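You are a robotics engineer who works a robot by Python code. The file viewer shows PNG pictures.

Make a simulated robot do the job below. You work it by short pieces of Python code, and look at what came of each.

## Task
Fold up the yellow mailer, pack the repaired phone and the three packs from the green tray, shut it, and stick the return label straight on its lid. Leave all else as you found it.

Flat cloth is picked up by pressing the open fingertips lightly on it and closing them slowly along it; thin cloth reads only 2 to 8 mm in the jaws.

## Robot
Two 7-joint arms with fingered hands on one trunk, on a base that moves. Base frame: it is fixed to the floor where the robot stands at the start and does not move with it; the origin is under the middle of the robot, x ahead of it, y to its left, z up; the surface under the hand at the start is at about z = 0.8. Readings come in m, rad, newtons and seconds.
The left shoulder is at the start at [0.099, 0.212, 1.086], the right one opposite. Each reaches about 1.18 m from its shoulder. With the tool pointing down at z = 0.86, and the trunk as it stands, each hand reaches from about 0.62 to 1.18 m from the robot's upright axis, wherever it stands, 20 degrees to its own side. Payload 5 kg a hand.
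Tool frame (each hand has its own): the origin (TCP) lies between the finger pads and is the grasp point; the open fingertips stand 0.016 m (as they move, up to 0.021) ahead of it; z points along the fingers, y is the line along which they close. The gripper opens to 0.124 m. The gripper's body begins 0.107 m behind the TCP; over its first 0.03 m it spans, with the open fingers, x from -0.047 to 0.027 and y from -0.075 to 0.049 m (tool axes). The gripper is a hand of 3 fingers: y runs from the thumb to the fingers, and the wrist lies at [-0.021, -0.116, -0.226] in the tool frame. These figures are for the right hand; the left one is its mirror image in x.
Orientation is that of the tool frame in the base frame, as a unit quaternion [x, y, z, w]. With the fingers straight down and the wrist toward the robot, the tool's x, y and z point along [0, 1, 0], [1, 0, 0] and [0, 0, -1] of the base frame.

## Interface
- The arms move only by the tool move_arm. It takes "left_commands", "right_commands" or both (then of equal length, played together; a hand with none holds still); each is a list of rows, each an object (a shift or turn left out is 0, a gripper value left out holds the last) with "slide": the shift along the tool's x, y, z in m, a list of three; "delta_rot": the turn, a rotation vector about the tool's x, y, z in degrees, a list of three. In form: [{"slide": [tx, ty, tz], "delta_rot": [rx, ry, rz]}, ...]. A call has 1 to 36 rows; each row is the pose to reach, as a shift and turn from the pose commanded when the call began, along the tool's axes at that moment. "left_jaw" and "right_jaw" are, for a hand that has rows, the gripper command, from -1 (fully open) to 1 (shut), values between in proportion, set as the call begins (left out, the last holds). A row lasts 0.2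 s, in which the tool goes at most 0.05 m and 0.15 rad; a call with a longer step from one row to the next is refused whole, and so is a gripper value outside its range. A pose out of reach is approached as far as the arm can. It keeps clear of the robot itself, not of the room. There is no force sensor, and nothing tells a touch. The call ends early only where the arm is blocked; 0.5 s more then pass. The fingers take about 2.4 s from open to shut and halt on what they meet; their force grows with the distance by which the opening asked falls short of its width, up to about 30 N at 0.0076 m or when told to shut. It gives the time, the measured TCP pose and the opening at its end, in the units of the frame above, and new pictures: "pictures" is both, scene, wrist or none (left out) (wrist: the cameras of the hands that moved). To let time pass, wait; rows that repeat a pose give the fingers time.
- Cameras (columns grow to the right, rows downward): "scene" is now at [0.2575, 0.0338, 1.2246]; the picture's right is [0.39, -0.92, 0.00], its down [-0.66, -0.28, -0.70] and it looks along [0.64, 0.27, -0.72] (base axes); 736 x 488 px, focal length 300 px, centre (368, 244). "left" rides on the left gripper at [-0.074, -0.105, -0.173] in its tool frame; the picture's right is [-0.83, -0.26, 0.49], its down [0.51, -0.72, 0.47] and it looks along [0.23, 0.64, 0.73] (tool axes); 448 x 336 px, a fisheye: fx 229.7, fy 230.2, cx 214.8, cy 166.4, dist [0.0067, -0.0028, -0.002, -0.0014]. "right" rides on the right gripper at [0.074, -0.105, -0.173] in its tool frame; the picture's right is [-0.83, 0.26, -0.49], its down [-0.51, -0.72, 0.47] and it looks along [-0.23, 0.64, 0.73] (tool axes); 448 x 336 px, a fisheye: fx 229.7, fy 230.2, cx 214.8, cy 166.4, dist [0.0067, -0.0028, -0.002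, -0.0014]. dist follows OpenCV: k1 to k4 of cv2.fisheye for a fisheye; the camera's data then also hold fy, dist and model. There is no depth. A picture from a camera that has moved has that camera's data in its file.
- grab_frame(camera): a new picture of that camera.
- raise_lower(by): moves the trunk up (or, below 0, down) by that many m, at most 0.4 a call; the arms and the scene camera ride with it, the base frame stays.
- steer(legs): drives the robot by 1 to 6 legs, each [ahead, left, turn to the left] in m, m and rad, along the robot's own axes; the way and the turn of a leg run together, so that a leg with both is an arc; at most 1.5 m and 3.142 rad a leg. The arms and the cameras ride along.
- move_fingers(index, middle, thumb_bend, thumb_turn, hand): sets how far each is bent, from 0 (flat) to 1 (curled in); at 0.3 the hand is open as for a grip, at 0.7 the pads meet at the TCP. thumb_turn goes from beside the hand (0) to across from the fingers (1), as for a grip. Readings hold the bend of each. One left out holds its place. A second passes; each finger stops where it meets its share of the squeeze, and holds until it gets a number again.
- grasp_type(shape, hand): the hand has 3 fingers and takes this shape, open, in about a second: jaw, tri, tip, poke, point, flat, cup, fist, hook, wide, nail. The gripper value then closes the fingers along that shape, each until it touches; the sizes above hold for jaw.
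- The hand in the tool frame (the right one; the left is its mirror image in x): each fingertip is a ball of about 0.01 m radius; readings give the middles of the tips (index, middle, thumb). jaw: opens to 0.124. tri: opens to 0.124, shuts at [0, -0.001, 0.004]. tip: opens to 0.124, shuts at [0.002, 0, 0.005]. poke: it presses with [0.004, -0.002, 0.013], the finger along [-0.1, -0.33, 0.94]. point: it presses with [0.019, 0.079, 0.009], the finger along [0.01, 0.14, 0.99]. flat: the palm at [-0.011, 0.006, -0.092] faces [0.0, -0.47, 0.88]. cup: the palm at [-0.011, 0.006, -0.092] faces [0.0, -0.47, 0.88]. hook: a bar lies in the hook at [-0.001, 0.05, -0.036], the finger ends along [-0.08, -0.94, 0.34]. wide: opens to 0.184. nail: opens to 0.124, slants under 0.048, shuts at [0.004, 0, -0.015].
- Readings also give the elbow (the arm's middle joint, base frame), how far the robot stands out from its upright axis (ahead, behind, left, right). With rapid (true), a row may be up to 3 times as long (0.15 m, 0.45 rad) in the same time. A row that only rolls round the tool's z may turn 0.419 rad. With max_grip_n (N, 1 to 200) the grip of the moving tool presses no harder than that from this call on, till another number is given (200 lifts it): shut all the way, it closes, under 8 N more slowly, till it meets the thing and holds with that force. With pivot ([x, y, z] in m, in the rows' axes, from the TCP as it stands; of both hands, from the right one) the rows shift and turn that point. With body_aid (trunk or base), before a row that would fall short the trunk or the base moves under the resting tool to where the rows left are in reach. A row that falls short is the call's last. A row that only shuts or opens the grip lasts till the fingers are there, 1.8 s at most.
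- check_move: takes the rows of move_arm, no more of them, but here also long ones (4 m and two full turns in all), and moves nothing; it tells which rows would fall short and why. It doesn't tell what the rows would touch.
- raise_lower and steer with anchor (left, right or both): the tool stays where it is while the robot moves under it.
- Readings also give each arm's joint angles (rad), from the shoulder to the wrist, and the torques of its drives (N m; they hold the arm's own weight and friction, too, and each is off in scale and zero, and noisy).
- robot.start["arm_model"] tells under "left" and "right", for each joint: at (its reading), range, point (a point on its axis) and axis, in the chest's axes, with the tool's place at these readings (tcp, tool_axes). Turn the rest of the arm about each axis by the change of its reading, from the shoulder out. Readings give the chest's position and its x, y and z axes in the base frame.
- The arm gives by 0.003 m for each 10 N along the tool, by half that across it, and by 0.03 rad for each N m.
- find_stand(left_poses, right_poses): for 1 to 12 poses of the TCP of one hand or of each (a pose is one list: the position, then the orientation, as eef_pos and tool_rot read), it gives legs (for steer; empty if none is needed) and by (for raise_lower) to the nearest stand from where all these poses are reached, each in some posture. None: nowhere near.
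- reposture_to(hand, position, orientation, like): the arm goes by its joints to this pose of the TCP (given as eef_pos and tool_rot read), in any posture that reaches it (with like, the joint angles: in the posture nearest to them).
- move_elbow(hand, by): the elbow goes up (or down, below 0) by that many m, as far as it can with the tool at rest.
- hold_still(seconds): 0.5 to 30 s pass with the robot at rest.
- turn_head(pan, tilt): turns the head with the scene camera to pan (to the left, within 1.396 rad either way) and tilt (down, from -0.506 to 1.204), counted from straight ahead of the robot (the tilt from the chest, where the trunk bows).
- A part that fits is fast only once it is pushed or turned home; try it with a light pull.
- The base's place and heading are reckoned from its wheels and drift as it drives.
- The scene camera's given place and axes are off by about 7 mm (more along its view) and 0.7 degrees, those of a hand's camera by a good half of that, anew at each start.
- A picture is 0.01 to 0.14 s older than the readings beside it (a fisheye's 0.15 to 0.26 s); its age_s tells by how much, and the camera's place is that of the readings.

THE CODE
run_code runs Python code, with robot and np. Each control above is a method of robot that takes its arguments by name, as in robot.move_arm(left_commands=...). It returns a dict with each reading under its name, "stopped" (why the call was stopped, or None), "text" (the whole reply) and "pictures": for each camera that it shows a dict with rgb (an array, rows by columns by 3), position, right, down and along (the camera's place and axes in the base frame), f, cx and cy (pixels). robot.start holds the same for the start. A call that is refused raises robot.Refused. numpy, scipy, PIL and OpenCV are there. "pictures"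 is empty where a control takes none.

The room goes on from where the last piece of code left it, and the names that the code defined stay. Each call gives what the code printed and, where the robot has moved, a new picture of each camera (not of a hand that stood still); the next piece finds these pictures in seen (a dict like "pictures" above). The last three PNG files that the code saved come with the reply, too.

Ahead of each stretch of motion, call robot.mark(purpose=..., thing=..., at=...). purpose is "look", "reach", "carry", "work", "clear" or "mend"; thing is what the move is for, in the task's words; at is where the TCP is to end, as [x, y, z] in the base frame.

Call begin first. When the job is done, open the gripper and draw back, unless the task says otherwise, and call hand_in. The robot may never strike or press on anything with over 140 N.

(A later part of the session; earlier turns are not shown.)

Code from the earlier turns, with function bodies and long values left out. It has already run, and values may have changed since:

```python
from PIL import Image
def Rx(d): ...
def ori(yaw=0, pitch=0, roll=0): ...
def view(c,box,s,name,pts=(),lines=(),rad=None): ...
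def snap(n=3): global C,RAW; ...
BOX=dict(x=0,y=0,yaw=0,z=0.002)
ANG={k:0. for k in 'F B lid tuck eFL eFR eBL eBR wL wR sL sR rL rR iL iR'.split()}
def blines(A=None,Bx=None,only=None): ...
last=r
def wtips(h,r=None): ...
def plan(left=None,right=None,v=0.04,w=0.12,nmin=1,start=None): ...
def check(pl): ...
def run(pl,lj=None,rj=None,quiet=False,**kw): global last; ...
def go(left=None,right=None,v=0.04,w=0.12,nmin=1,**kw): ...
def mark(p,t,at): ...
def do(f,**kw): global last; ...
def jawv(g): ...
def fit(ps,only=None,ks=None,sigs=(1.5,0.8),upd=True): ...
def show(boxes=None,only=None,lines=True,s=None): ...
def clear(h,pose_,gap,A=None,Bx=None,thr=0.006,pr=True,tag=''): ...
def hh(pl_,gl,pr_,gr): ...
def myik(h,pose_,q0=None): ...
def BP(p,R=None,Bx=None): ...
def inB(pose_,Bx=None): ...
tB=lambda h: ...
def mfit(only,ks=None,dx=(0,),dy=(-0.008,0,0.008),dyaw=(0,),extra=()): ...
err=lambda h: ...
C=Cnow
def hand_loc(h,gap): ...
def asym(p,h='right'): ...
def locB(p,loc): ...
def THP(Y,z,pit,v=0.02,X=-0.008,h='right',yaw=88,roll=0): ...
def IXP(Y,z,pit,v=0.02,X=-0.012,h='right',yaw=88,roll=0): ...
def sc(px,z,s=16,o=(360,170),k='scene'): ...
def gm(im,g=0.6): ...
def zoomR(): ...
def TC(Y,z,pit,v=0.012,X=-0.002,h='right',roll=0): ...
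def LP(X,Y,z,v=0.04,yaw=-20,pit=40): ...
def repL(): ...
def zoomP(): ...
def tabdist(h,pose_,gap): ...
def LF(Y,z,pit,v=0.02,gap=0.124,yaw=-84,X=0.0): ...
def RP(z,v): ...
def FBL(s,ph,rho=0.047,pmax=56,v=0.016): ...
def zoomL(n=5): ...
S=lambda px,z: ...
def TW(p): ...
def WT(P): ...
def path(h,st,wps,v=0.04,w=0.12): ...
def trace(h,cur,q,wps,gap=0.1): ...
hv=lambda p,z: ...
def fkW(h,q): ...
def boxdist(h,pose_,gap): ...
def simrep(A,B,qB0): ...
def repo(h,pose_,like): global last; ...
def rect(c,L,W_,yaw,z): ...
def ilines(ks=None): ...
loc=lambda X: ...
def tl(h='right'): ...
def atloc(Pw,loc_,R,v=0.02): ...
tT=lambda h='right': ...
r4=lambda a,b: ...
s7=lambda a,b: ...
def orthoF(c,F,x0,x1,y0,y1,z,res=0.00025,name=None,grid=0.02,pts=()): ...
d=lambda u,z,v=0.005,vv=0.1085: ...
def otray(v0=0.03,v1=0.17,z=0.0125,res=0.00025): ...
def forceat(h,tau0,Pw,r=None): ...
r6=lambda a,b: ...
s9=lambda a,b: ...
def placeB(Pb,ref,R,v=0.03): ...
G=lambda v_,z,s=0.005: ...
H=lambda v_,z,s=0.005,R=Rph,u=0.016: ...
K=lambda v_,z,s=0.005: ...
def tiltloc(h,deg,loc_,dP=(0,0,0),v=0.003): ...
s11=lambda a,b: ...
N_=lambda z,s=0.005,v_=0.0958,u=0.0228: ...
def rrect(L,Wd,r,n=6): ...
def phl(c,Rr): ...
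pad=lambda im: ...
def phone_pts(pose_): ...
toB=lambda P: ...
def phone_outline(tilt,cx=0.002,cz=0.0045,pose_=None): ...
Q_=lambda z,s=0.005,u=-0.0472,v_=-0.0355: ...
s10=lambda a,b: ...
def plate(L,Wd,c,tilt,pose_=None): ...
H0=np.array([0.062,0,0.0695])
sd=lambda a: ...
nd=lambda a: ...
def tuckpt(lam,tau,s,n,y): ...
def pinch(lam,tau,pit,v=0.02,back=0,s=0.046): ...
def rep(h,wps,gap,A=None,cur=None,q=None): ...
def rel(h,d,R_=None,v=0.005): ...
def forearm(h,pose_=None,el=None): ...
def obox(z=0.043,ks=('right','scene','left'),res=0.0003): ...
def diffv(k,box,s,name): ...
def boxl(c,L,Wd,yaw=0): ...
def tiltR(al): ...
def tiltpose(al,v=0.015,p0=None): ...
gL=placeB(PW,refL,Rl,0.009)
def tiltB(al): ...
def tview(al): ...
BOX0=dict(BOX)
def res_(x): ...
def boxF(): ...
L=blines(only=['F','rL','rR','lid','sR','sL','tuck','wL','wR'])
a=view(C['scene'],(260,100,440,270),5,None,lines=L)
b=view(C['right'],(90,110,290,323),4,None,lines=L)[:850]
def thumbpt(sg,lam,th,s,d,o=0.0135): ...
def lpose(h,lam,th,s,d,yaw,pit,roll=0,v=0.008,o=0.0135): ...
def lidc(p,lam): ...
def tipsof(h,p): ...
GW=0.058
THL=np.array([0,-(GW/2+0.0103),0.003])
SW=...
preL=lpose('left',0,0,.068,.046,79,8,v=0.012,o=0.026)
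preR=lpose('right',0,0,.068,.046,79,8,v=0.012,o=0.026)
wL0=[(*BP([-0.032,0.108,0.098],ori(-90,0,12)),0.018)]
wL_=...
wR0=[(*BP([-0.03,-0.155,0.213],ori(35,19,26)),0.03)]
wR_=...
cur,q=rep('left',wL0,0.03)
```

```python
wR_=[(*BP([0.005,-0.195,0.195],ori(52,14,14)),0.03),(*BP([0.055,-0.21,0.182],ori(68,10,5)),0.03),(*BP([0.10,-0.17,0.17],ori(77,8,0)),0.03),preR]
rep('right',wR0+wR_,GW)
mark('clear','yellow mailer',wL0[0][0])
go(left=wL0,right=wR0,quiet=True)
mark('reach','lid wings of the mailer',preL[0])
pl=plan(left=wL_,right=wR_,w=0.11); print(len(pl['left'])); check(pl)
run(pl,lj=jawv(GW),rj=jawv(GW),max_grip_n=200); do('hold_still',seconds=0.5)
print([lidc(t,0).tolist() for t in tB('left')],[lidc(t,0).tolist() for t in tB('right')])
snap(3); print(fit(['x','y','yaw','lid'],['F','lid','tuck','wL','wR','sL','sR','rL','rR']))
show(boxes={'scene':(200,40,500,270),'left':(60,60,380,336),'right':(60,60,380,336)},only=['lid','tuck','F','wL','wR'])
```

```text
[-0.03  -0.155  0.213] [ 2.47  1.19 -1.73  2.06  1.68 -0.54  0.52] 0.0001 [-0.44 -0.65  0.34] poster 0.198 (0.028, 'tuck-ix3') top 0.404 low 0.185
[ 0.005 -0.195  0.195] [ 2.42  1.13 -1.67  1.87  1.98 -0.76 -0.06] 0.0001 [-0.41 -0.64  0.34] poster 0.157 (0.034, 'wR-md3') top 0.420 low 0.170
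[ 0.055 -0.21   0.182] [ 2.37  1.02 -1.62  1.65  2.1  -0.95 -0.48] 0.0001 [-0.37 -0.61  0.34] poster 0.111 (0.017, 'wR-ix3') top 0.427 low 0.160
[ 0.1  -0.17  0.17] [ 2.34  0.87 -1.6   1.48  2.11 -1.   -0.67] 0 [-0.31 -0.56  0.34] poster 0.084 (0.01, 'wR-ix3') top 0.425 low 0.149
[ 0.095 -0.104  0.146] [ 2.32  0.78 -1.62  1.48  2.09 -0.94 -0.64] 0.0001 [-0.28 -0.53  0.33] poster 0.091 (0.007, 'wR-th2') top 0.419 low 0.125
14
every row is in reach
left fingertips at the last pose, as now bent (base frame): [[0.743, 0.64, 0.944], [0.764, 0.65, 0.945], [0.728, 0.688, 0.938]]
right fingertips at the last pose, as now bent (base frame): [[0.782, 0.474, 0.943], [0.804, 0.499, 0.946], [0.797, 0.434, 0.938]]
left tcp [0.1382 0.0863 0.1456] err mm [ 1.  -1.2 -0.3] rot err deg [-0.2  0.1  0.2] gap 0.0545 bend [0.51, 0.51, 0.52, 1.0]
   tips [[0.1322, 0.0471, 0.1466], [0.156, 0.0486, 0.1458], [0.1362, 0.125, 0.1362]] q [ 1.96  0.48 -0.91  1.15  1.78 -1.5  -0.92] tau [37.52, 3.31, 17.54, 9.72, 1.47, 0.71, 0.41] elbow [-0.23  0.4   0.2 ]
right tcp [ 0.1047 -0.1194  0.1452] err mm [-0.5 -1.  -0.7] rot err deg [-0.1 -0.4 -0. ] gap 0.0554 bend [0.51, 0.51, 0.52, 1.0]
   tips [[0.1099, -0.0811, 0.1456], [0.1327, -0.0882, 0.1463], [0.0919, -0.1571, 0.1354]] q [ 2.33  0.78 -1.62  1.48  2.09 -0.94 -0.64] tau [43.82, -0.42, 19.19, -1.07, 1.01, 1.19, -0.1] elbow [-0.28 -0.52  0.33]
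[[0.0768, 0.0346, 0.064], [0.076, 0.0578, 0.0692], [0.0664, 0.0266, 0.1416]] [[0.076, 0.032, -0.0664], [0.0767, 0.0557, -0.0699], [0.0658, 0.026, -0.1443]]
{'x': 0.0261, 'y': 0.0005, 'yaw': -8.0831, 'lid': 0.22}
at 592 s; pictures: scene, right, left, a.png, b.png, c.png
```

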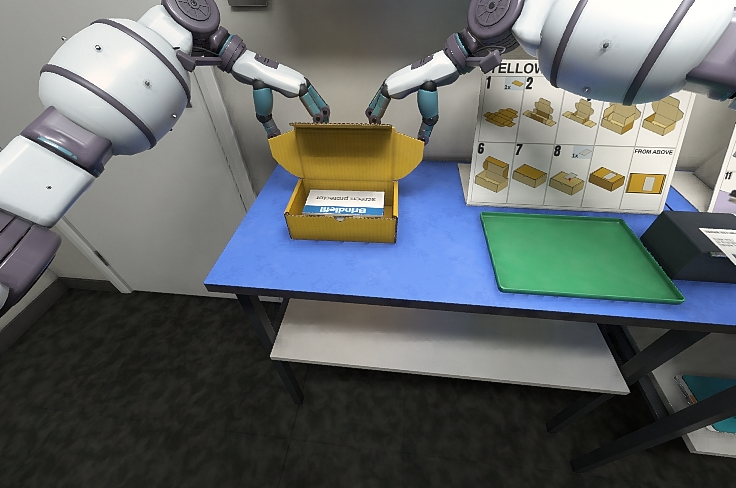

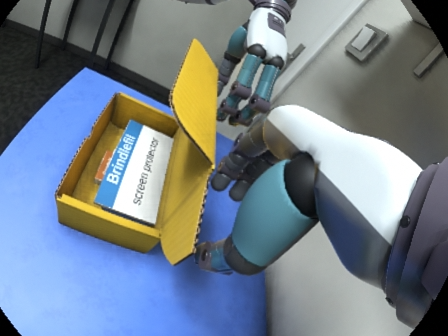

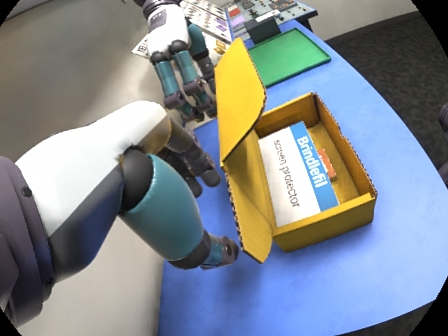

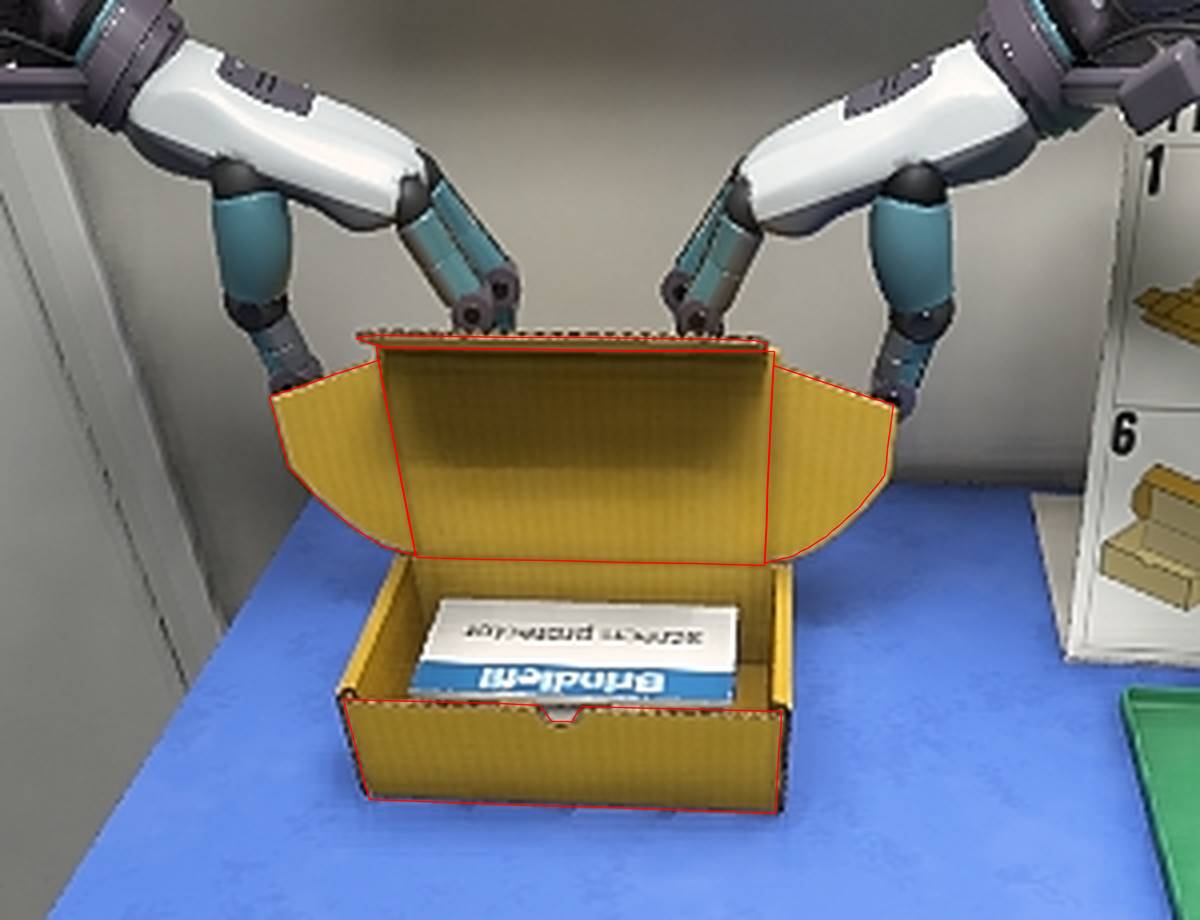

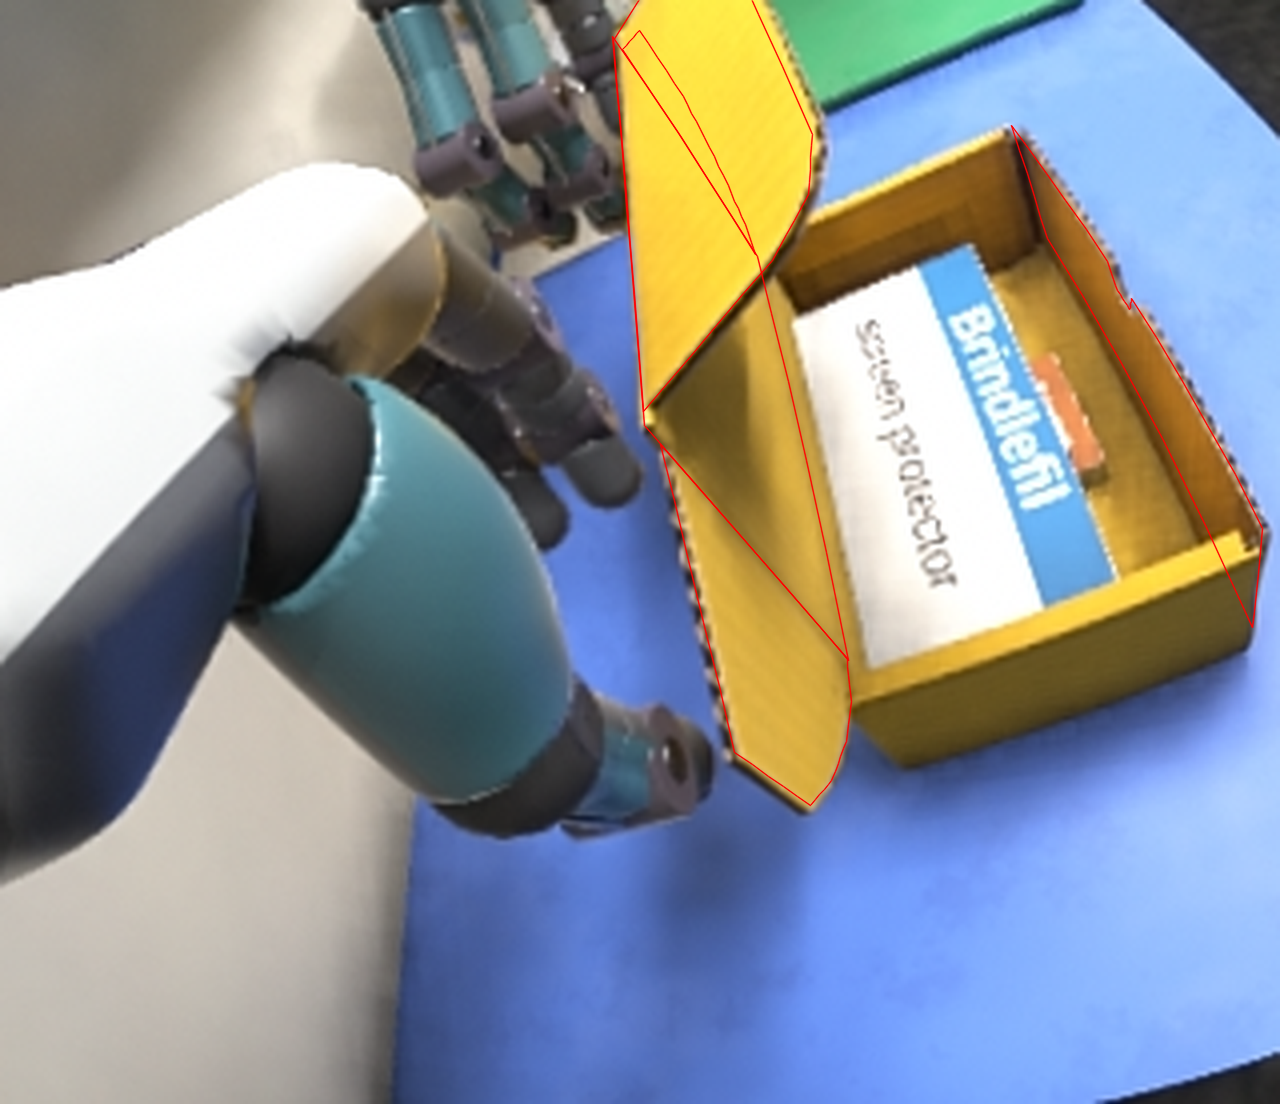

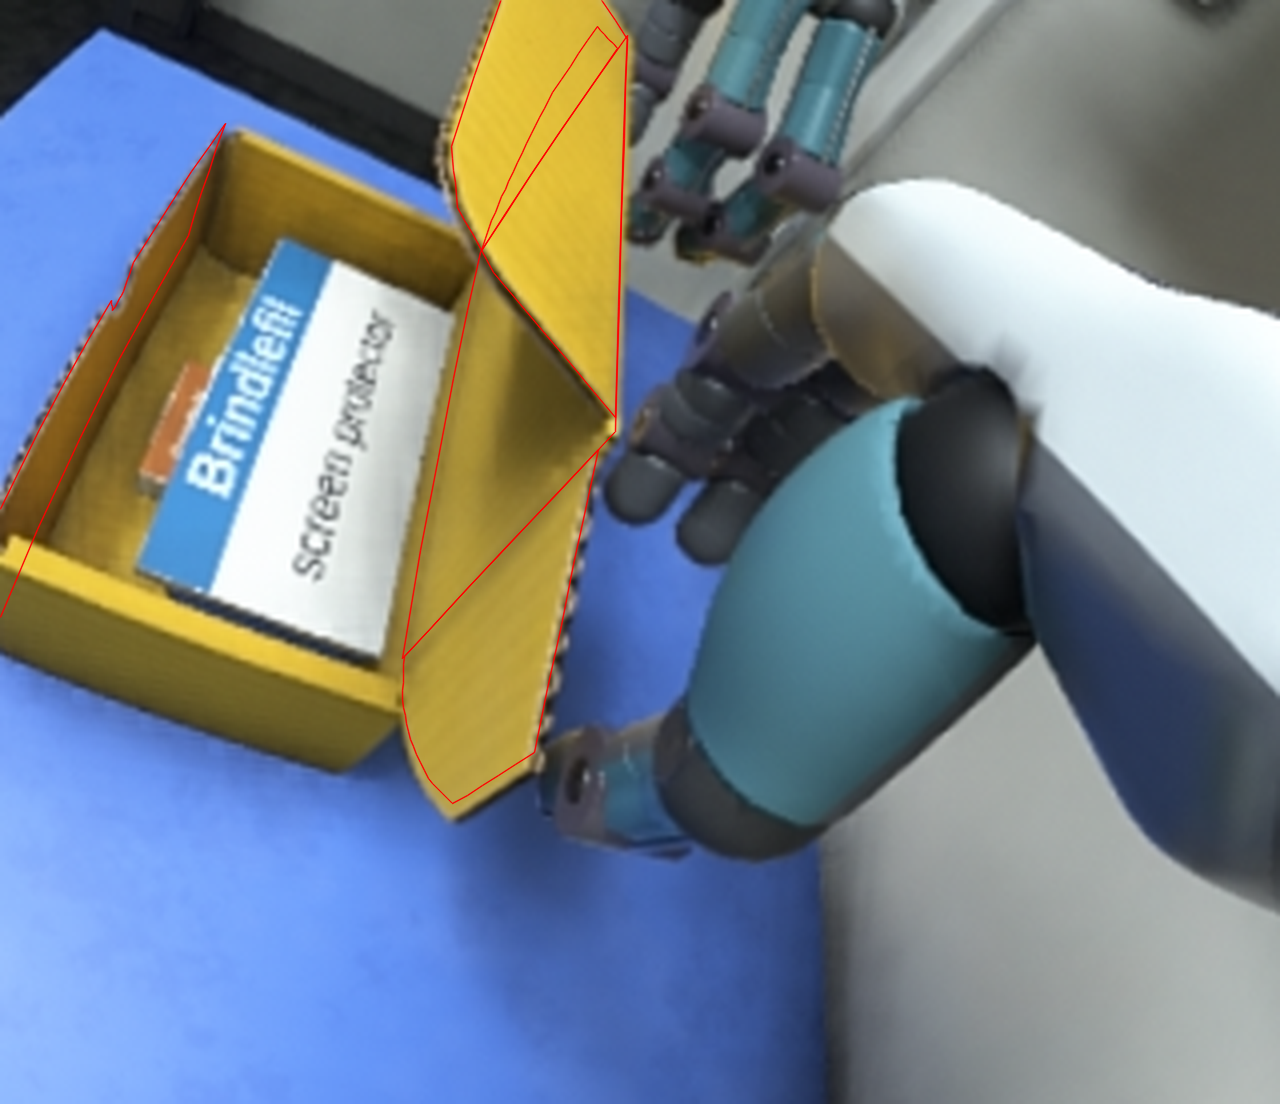

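```python
TH_={h:tl(h)[2] for h in('left','right')}; print(TH_,tl('left').tolist(),tl('right').tolist())
def lpose(h,lam,th,s,d,yaw,pit,roll=0,v=0.008,o=0.0135):
    sg=1 if h=='left' else -1
    return placeB(thumbpt(sg,lam,th,s,d,o),TH_[h],ori(-sg*yaw,pit,-sg*roll),v)
def sweep(S,**kw):
    go(left=[lpose('left',*s) for s in S],right=[lpose('right',*s) for s in S],w=0.07,quiet=True,**kw)
    print('err',(err('left')*1000).round(1),(err('right')*1000).round(1))
def lookfit(lam,th,only=['F','lid','tuck','wL','wR','sL','sR','rL','rR']):
    snap(3); ANG.update(lid=lam,wL=th,wR=th)
    fit(['lid'],['lid','tuck'],None,sigs=(4,2)); fit(['wL','wR'],['wL','wR'],None,sigs=(5,3,1.5))
    print(fit(['x','y','yaw','lid','wL','wR','tuck'],only))
    for h in('left','right'): print(h,[lidc(t,ANG['lid']).tolist() for t in tB(h)])
    show(boxes={'scene':(230,70,460,260),'left':(60,60,380,336),'right':(60,60,380,336)},only=['lid','tuck','F','wL','wR'])
mark('work','lid wings of the mailer',lpose('left',*SW[7])[0])
sweep(SW[:5]); lookfit(22,42)
```

```text
{'left': array([-0.0004, -0.0397,  0.0038]), 'right': array([-0.0007, -0.0408,  0.0042])} [[-0.0076, 0.0387, 0.0046], [0.0162, 0.038, 0.0052], [-0.0004, -0.0397, 0.0038]] [[0.0082, 0.0375, 0.0048], [-0.0157, 0.0386, 0.0044], [-0.0007, -0.0408, 0.0042]]
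err [ 0.9 -1.1  0.5] [1.1 0.3 2. ]
{'x': 0.0204, 'y': 0.0016, 'yaw': -7.1424, 'lid': 25.442, 'wL': 45.43, 'wR': 51.6143, 'tuck': 55.2244}
left [[0.0472, 0.0303, 0.0692], [0.0386, 0.0468, 0.0841], [0.0654, -0.0079, 0.1375]]
right [[0.0503, 0.0277, -0.0714], [0.0424, 0.0453, -0.0856], [0.0688, -0.0102, -0.138]]
at 594 s; pictures: scene, right, left, a.png, b.png, c.png
```

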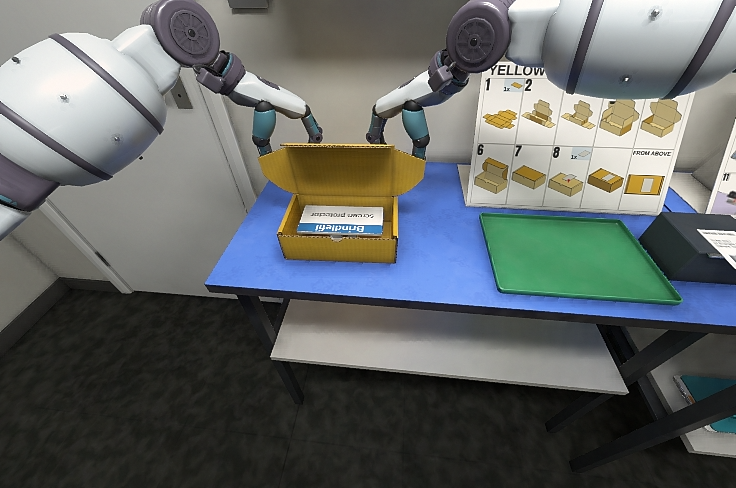

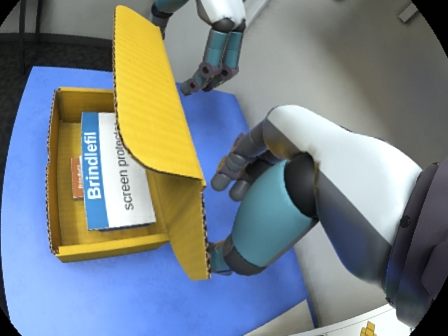

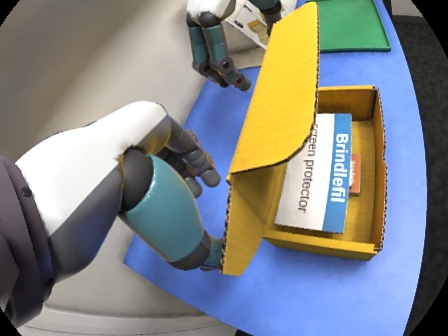

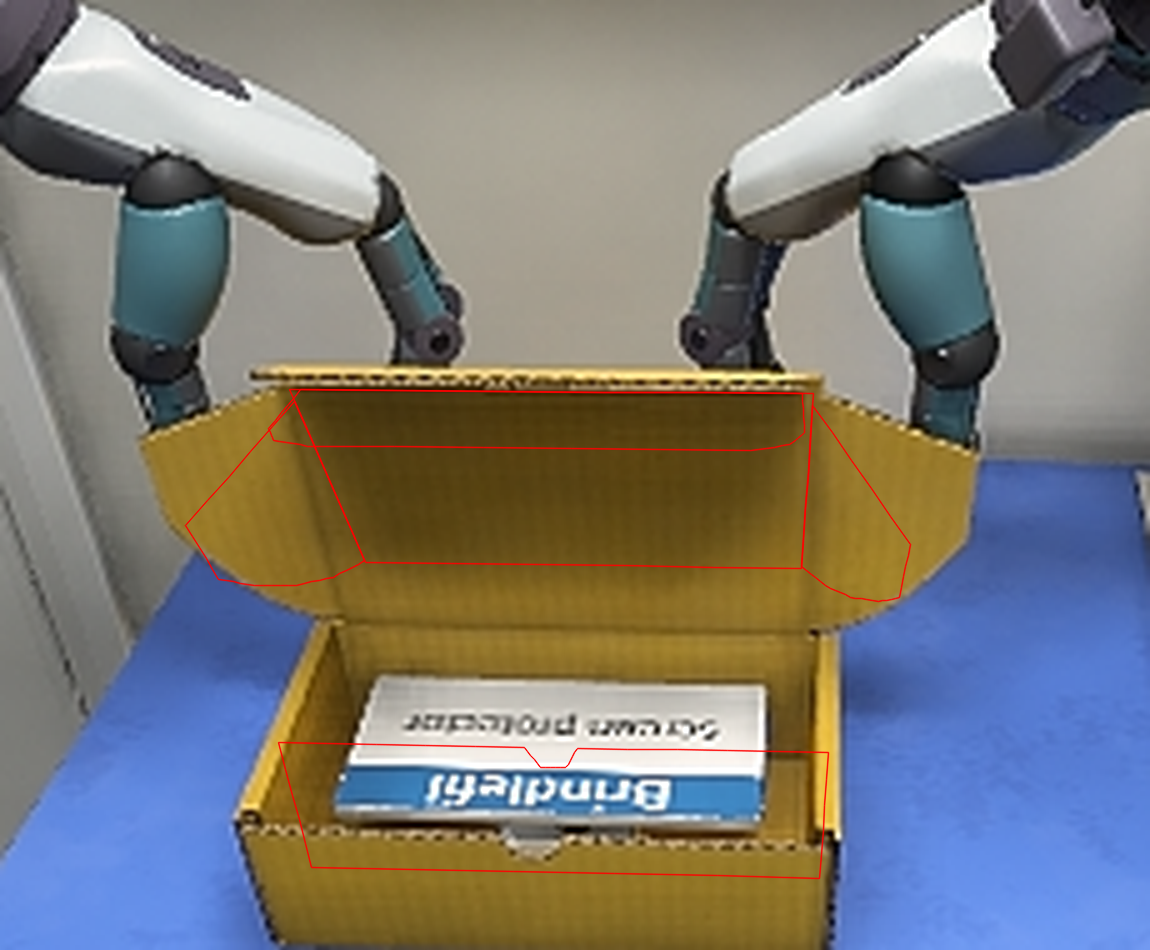

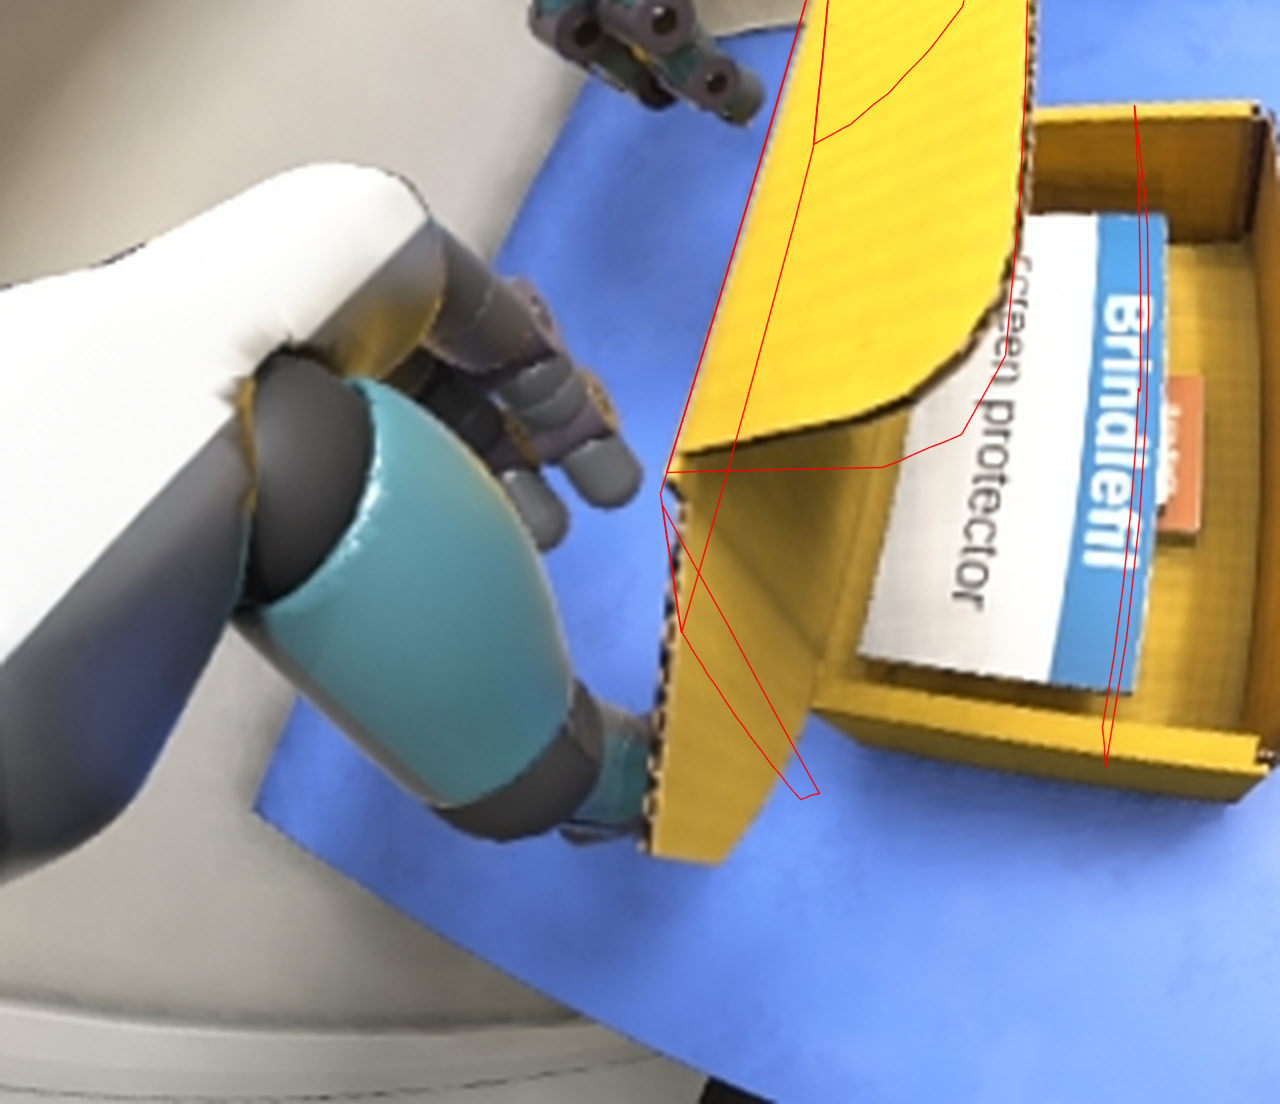

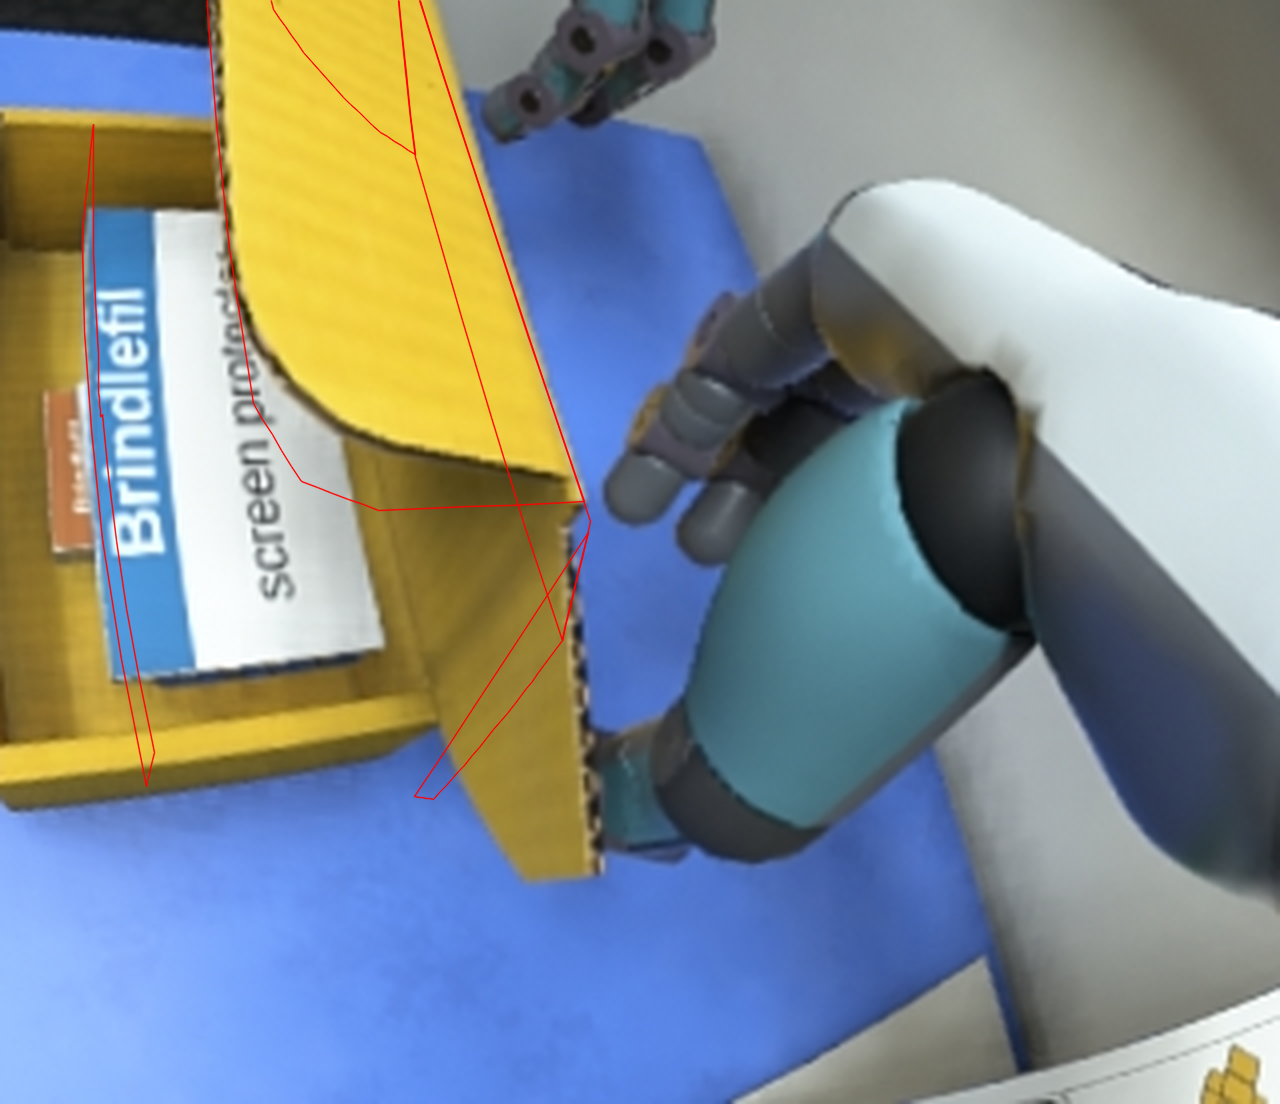

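```python
ANG.update(lid=3,wL=5,wR=5,tuck=62); BOX.update(x=-0.033,y=0.008,yaw=-8)
snap(4)
print(mfit(['F','B','sL','sR','rL','rR'],None,dx=(-0.008,0,0.008),dy=(0,),dyaw=(0,)))
print(fit(['lid','tuck'],['lid','tuck'],None,sigs=(3,1.5,0.8)),fit(['wL','wR'],['wL','wR'],None,sigs=(3,1.5,0.8)))
print(fit(['x','y','yaw','lid','wL','wR','tuck'],['F','lid','tuck','wL','wR','sL','sR','rL','rR']))
for h in('left','right'): print(h,[lidc(t,ANG['lid']).tolist() for t in tB(h)])
obox()
L=blines(only=['lid','tuck','F','wL','wR','rL','rR'])
view(C['scene'],(230,110,460,290),6,'b.png',lines=L)
a=view(C['left'],(180,0,400,300),4,None,lines=L); b=view(C['right'],(40,0,260,300),4,None,lines=L); Image.fromarray(np.hstack([a,b])).save('c.png')
```

```text
[(703.0, {'x': -0.0264, 'y': 0.0078, 'yaw': -7.8604}), (688.9, {'x': -0.0266, 'y': 0.0078, 'yaw': -7.5559}), (666.0, {'x': -0.0283, 'y': 0.0077, 'yaw': -9.2776})]
{'lid': 6.0962, 'tuck': 61.9596} {'wL': 5.2453, 'wR': 3.8024}
{'x': -0.0264, 'y': 0.0086, 'yaw': -7.5119, 'lid': 5.7816, 'wL': 3.9706, 'wR': 5.6088, 'tuck': 62.7174}
left [[0.0499, 0.0593, 0.0688], [0.0474, 0.0777, 0.0838], [0.0543, 0.0169, 0.1368]]
right [[0.0519, 0.0567, -0.0718], [0.0503, 0.076, -0.0858], [0.0565, 0.0152, -0.1387]]
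at 594 s; pictures: a.png, b.png, c.png
```

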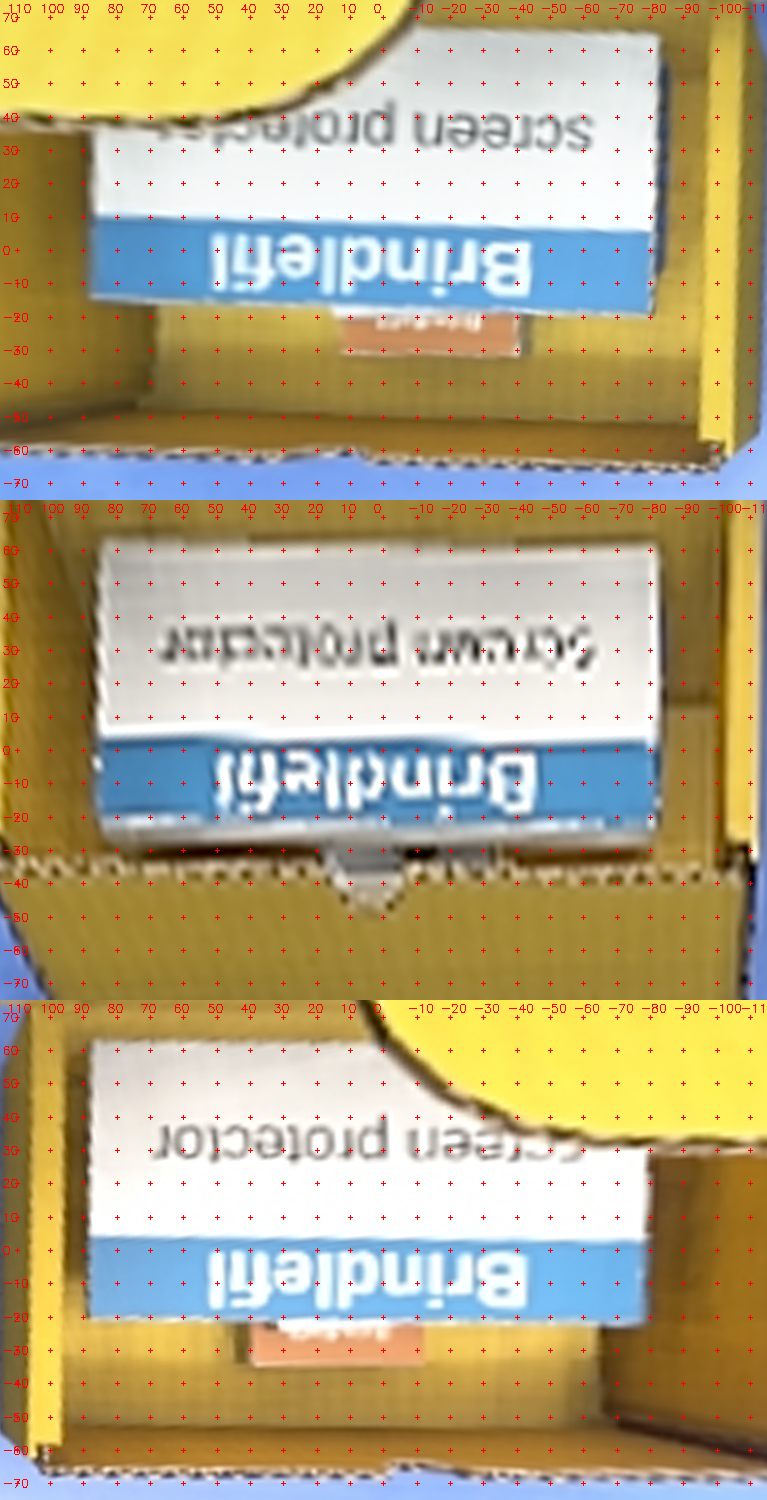

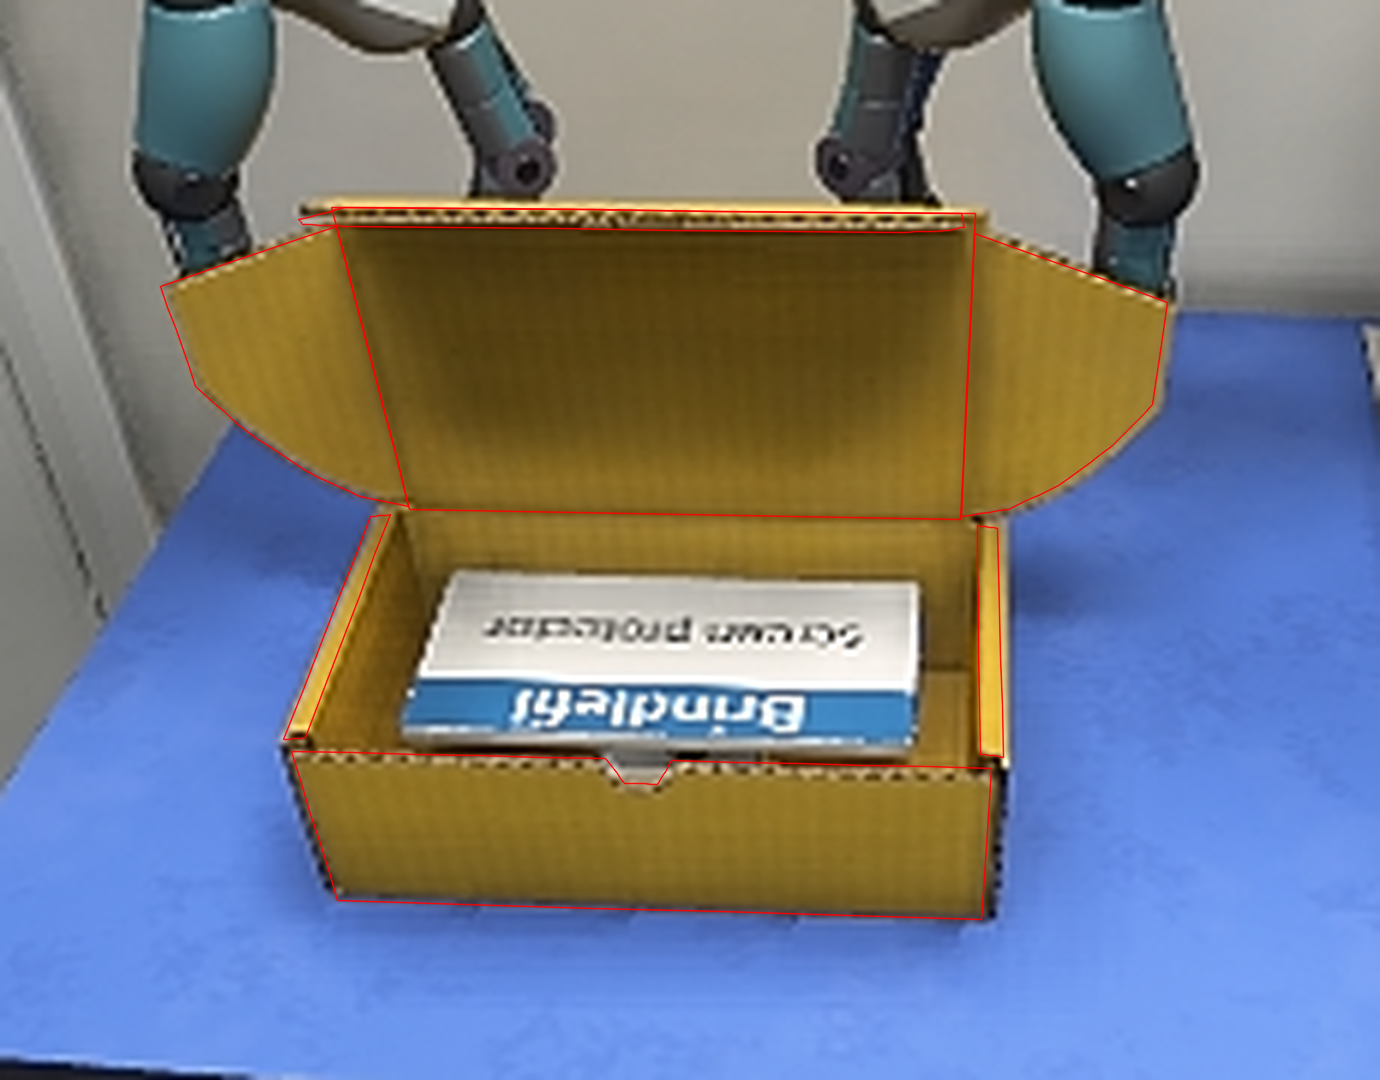

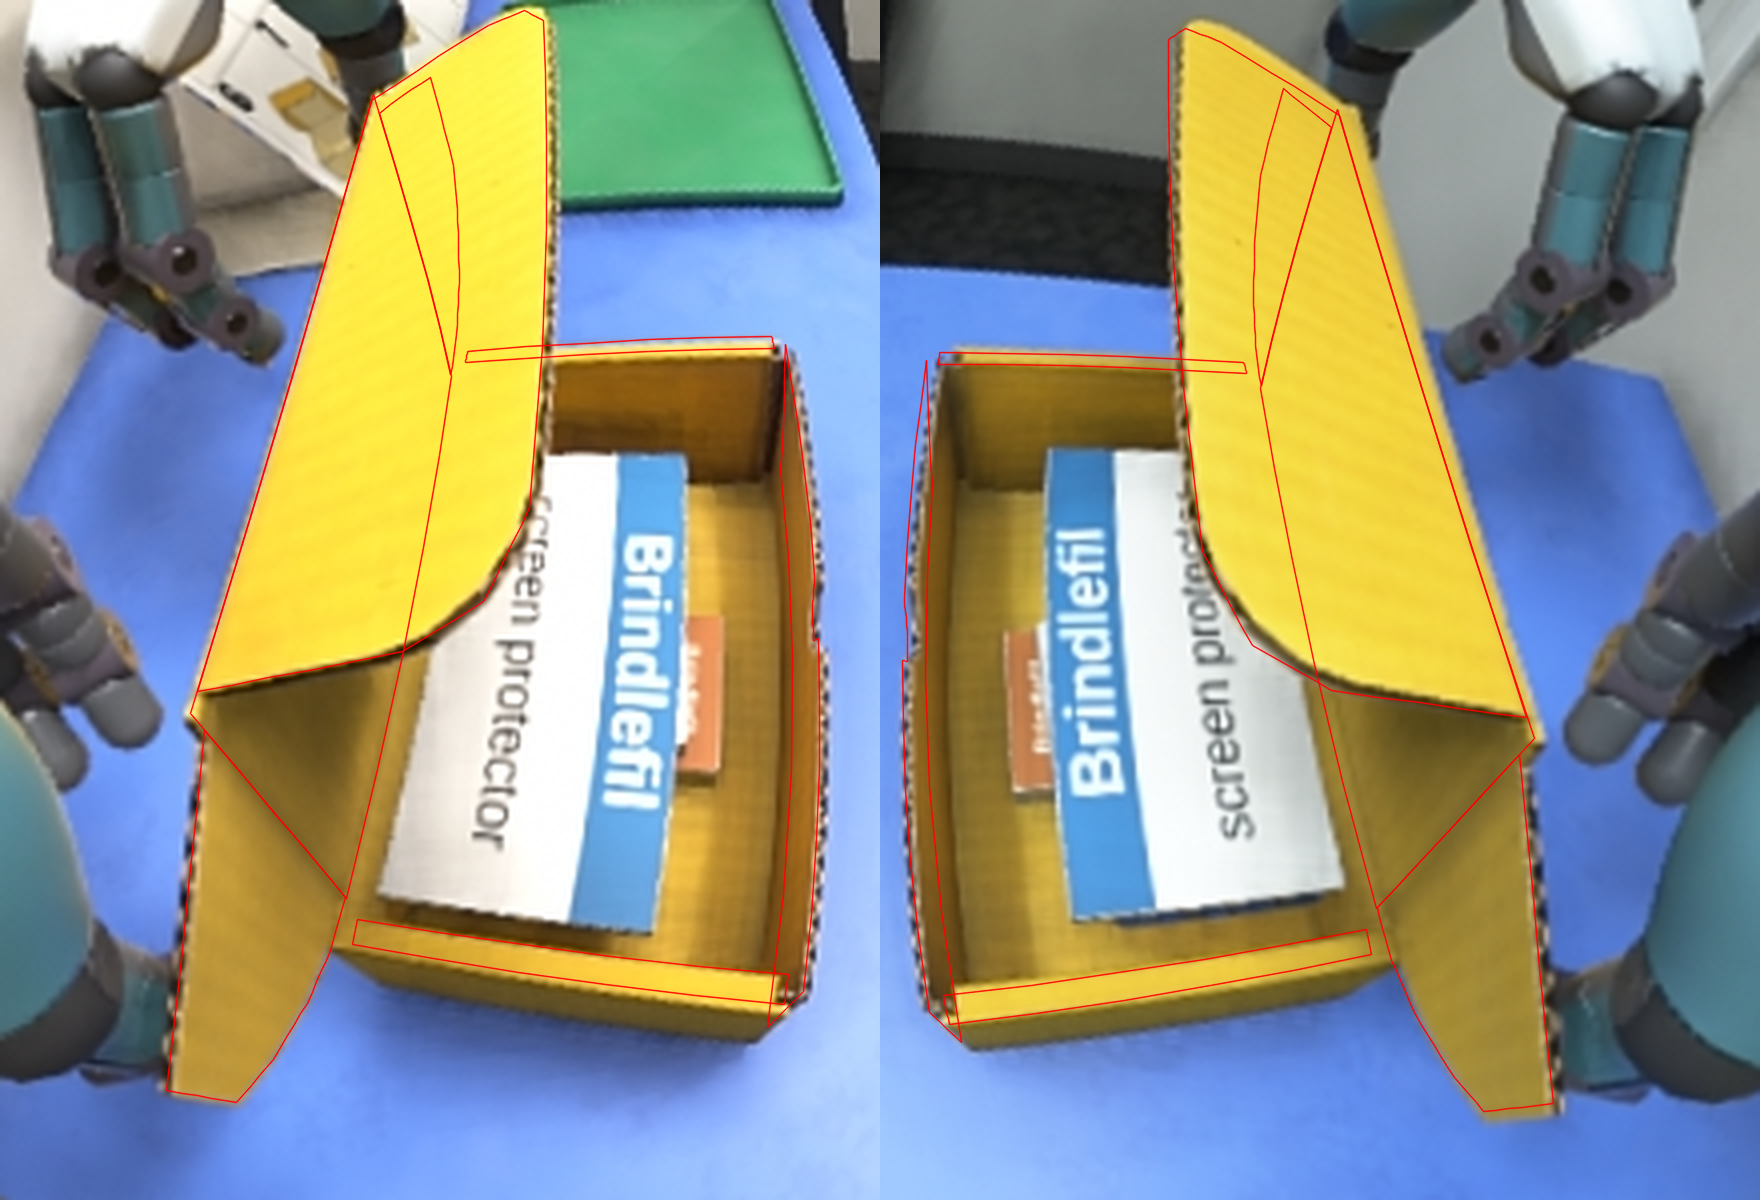

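```python
GB=0.088
def epose(h,lam,n,y,s,yaw,pit,gap=GB,v=0.008,th=None):
    sg=1 if h=='left' else -1
    ref=np.array([0,-(gap/2+0.0108),0.003]) if th is None else th
    return placeB(H0+s*sd(lam)+n*nd(lam)+[0,sg*y,0],ref,ori(-sg*yaw,pit,0),v)
S=[(1.5,0.024,0.150,0.070,62,2),(1.5,0.021,0.172,0.074,74,4),(1.5,0.0055,0.1765,0.074,78,4)]
for h in('left','right'):
    rep(h,[epose(h,*s) for s in S],GB,A=[{'lid':1.5,'wL':0,'wR':0}]*3)
mark('mend','lid wings of the mailer (thumbs to their outer edges)',epose('left',*S[-1])[0])
go(left=[epose('left',*s) for s in S],right=[epose('right',*s) for s in S],w=0.07,lj=jawv(GB),rj=jawv(GB),quiet=True); do('hold_still',seconds=0.5)
snap(4); ANG.update(lid=1.5,wL=0,wR=0)
print(fit(['x','y','yaw','lid','wL','wR','tuck'],['F','lid','tuck','wL','wR','sL','sR','rL','rR']))
for h in('left','right'): print(h,[lidc(t,ANG['lid']).tolist() for t in tB(h)],tl(h).tolist(),last[h+'_finger_gap'])
L=blines(only=['lid','wL','wR']); TP_=list(wtips('left'))+list(wtips('right'))
view(C['scene'],(230,110,460,290),6,'a.png',lines=L,pts=TP_,rad=0.0115)
view(C['left'],(170,150,320,320),7,'b.png',lines=L,pts=TP_,rad=0.0115); view(C['right'],(110,150,260,320),7,'c.png',lines=L,pts=TP_,rad=0.0115)
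```

```text
[0.11  0.102 0.145] [ 1.93  0.62 -0.97  1.47  1.6  -1.36 -0.47] 0 [-0.26  0.46  0.2 ] poster 0.324 [] top 0.412 low 0.128
[0.096 0.12  0.151] [ 1.92  0.62 -0.93  1.41  1.73 -1.45 -0.71] 0 [-0.26  0.46  0.2 ] poster 0.33 [] top 0.413 low 0.132
[0.077 0.123 0.15 ] [ 1.91  0.64 -0.92  1.44  1.77 -1.48 -0.76] 0.0001 [-0.27  0.47  0.2 ] poster 0.347 [] top 0.413 low 0.131
[ 0.11  -0.102  0.145] [ 2.46  0.8  -1.78  1.68  1.82 -0.85 -0.11] 0.0001 [-0.3  -0.53  0.38] poster 0.155 [] top 0.412 low 0.128
[ 0.096 -0.12   0.151] [ 2.4   0.84 -1.7   1.66  1.99 -0.92 -0.43] 0.0001 [-0.31 -0.55  0.36] poster 0.142 [] top 0.413 low 0.132
[ 0.077 -0.123  0.15 ] [ 2.39  0.87 -1.68  1.69  2.02 -0.94 -0.5 ] 0.0001 [-0.31 -0.56  0.35] poster 0.145 [] top 0.413 low 0.131
{'x': -0.027, 'y': 0.0076, 'yaw': -7.5789, 'lid': 1.0448, 'wL': 2.6994, 'wR': 2.2857, 'tuck': 64.2746}
left [[0.0799, 0.0198, 0.0699], [0.0783, 0.0433, 0.0747], [0.0729, 0.005, 0.1775]] [[-0.0093, 0.0539, 0.0044], [0.0148, 0.0542, 0.0055], [-0.0004, -0.0546, 0.0038]] 0.0909
right [[0.0804, 0.0196, -0.0686], [0.0803, 0.044, -0.0737], [0.0743, 0.0048, -0.1767]] [[0.0081, 0.0538, 0.0053], [-0.0168, 0.0539, 0.0049], [0.0, -0.0552, 0.0037]] 0.0893
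at 597 s; pictures: scene, right, left, a.png, b.png, c.png
```

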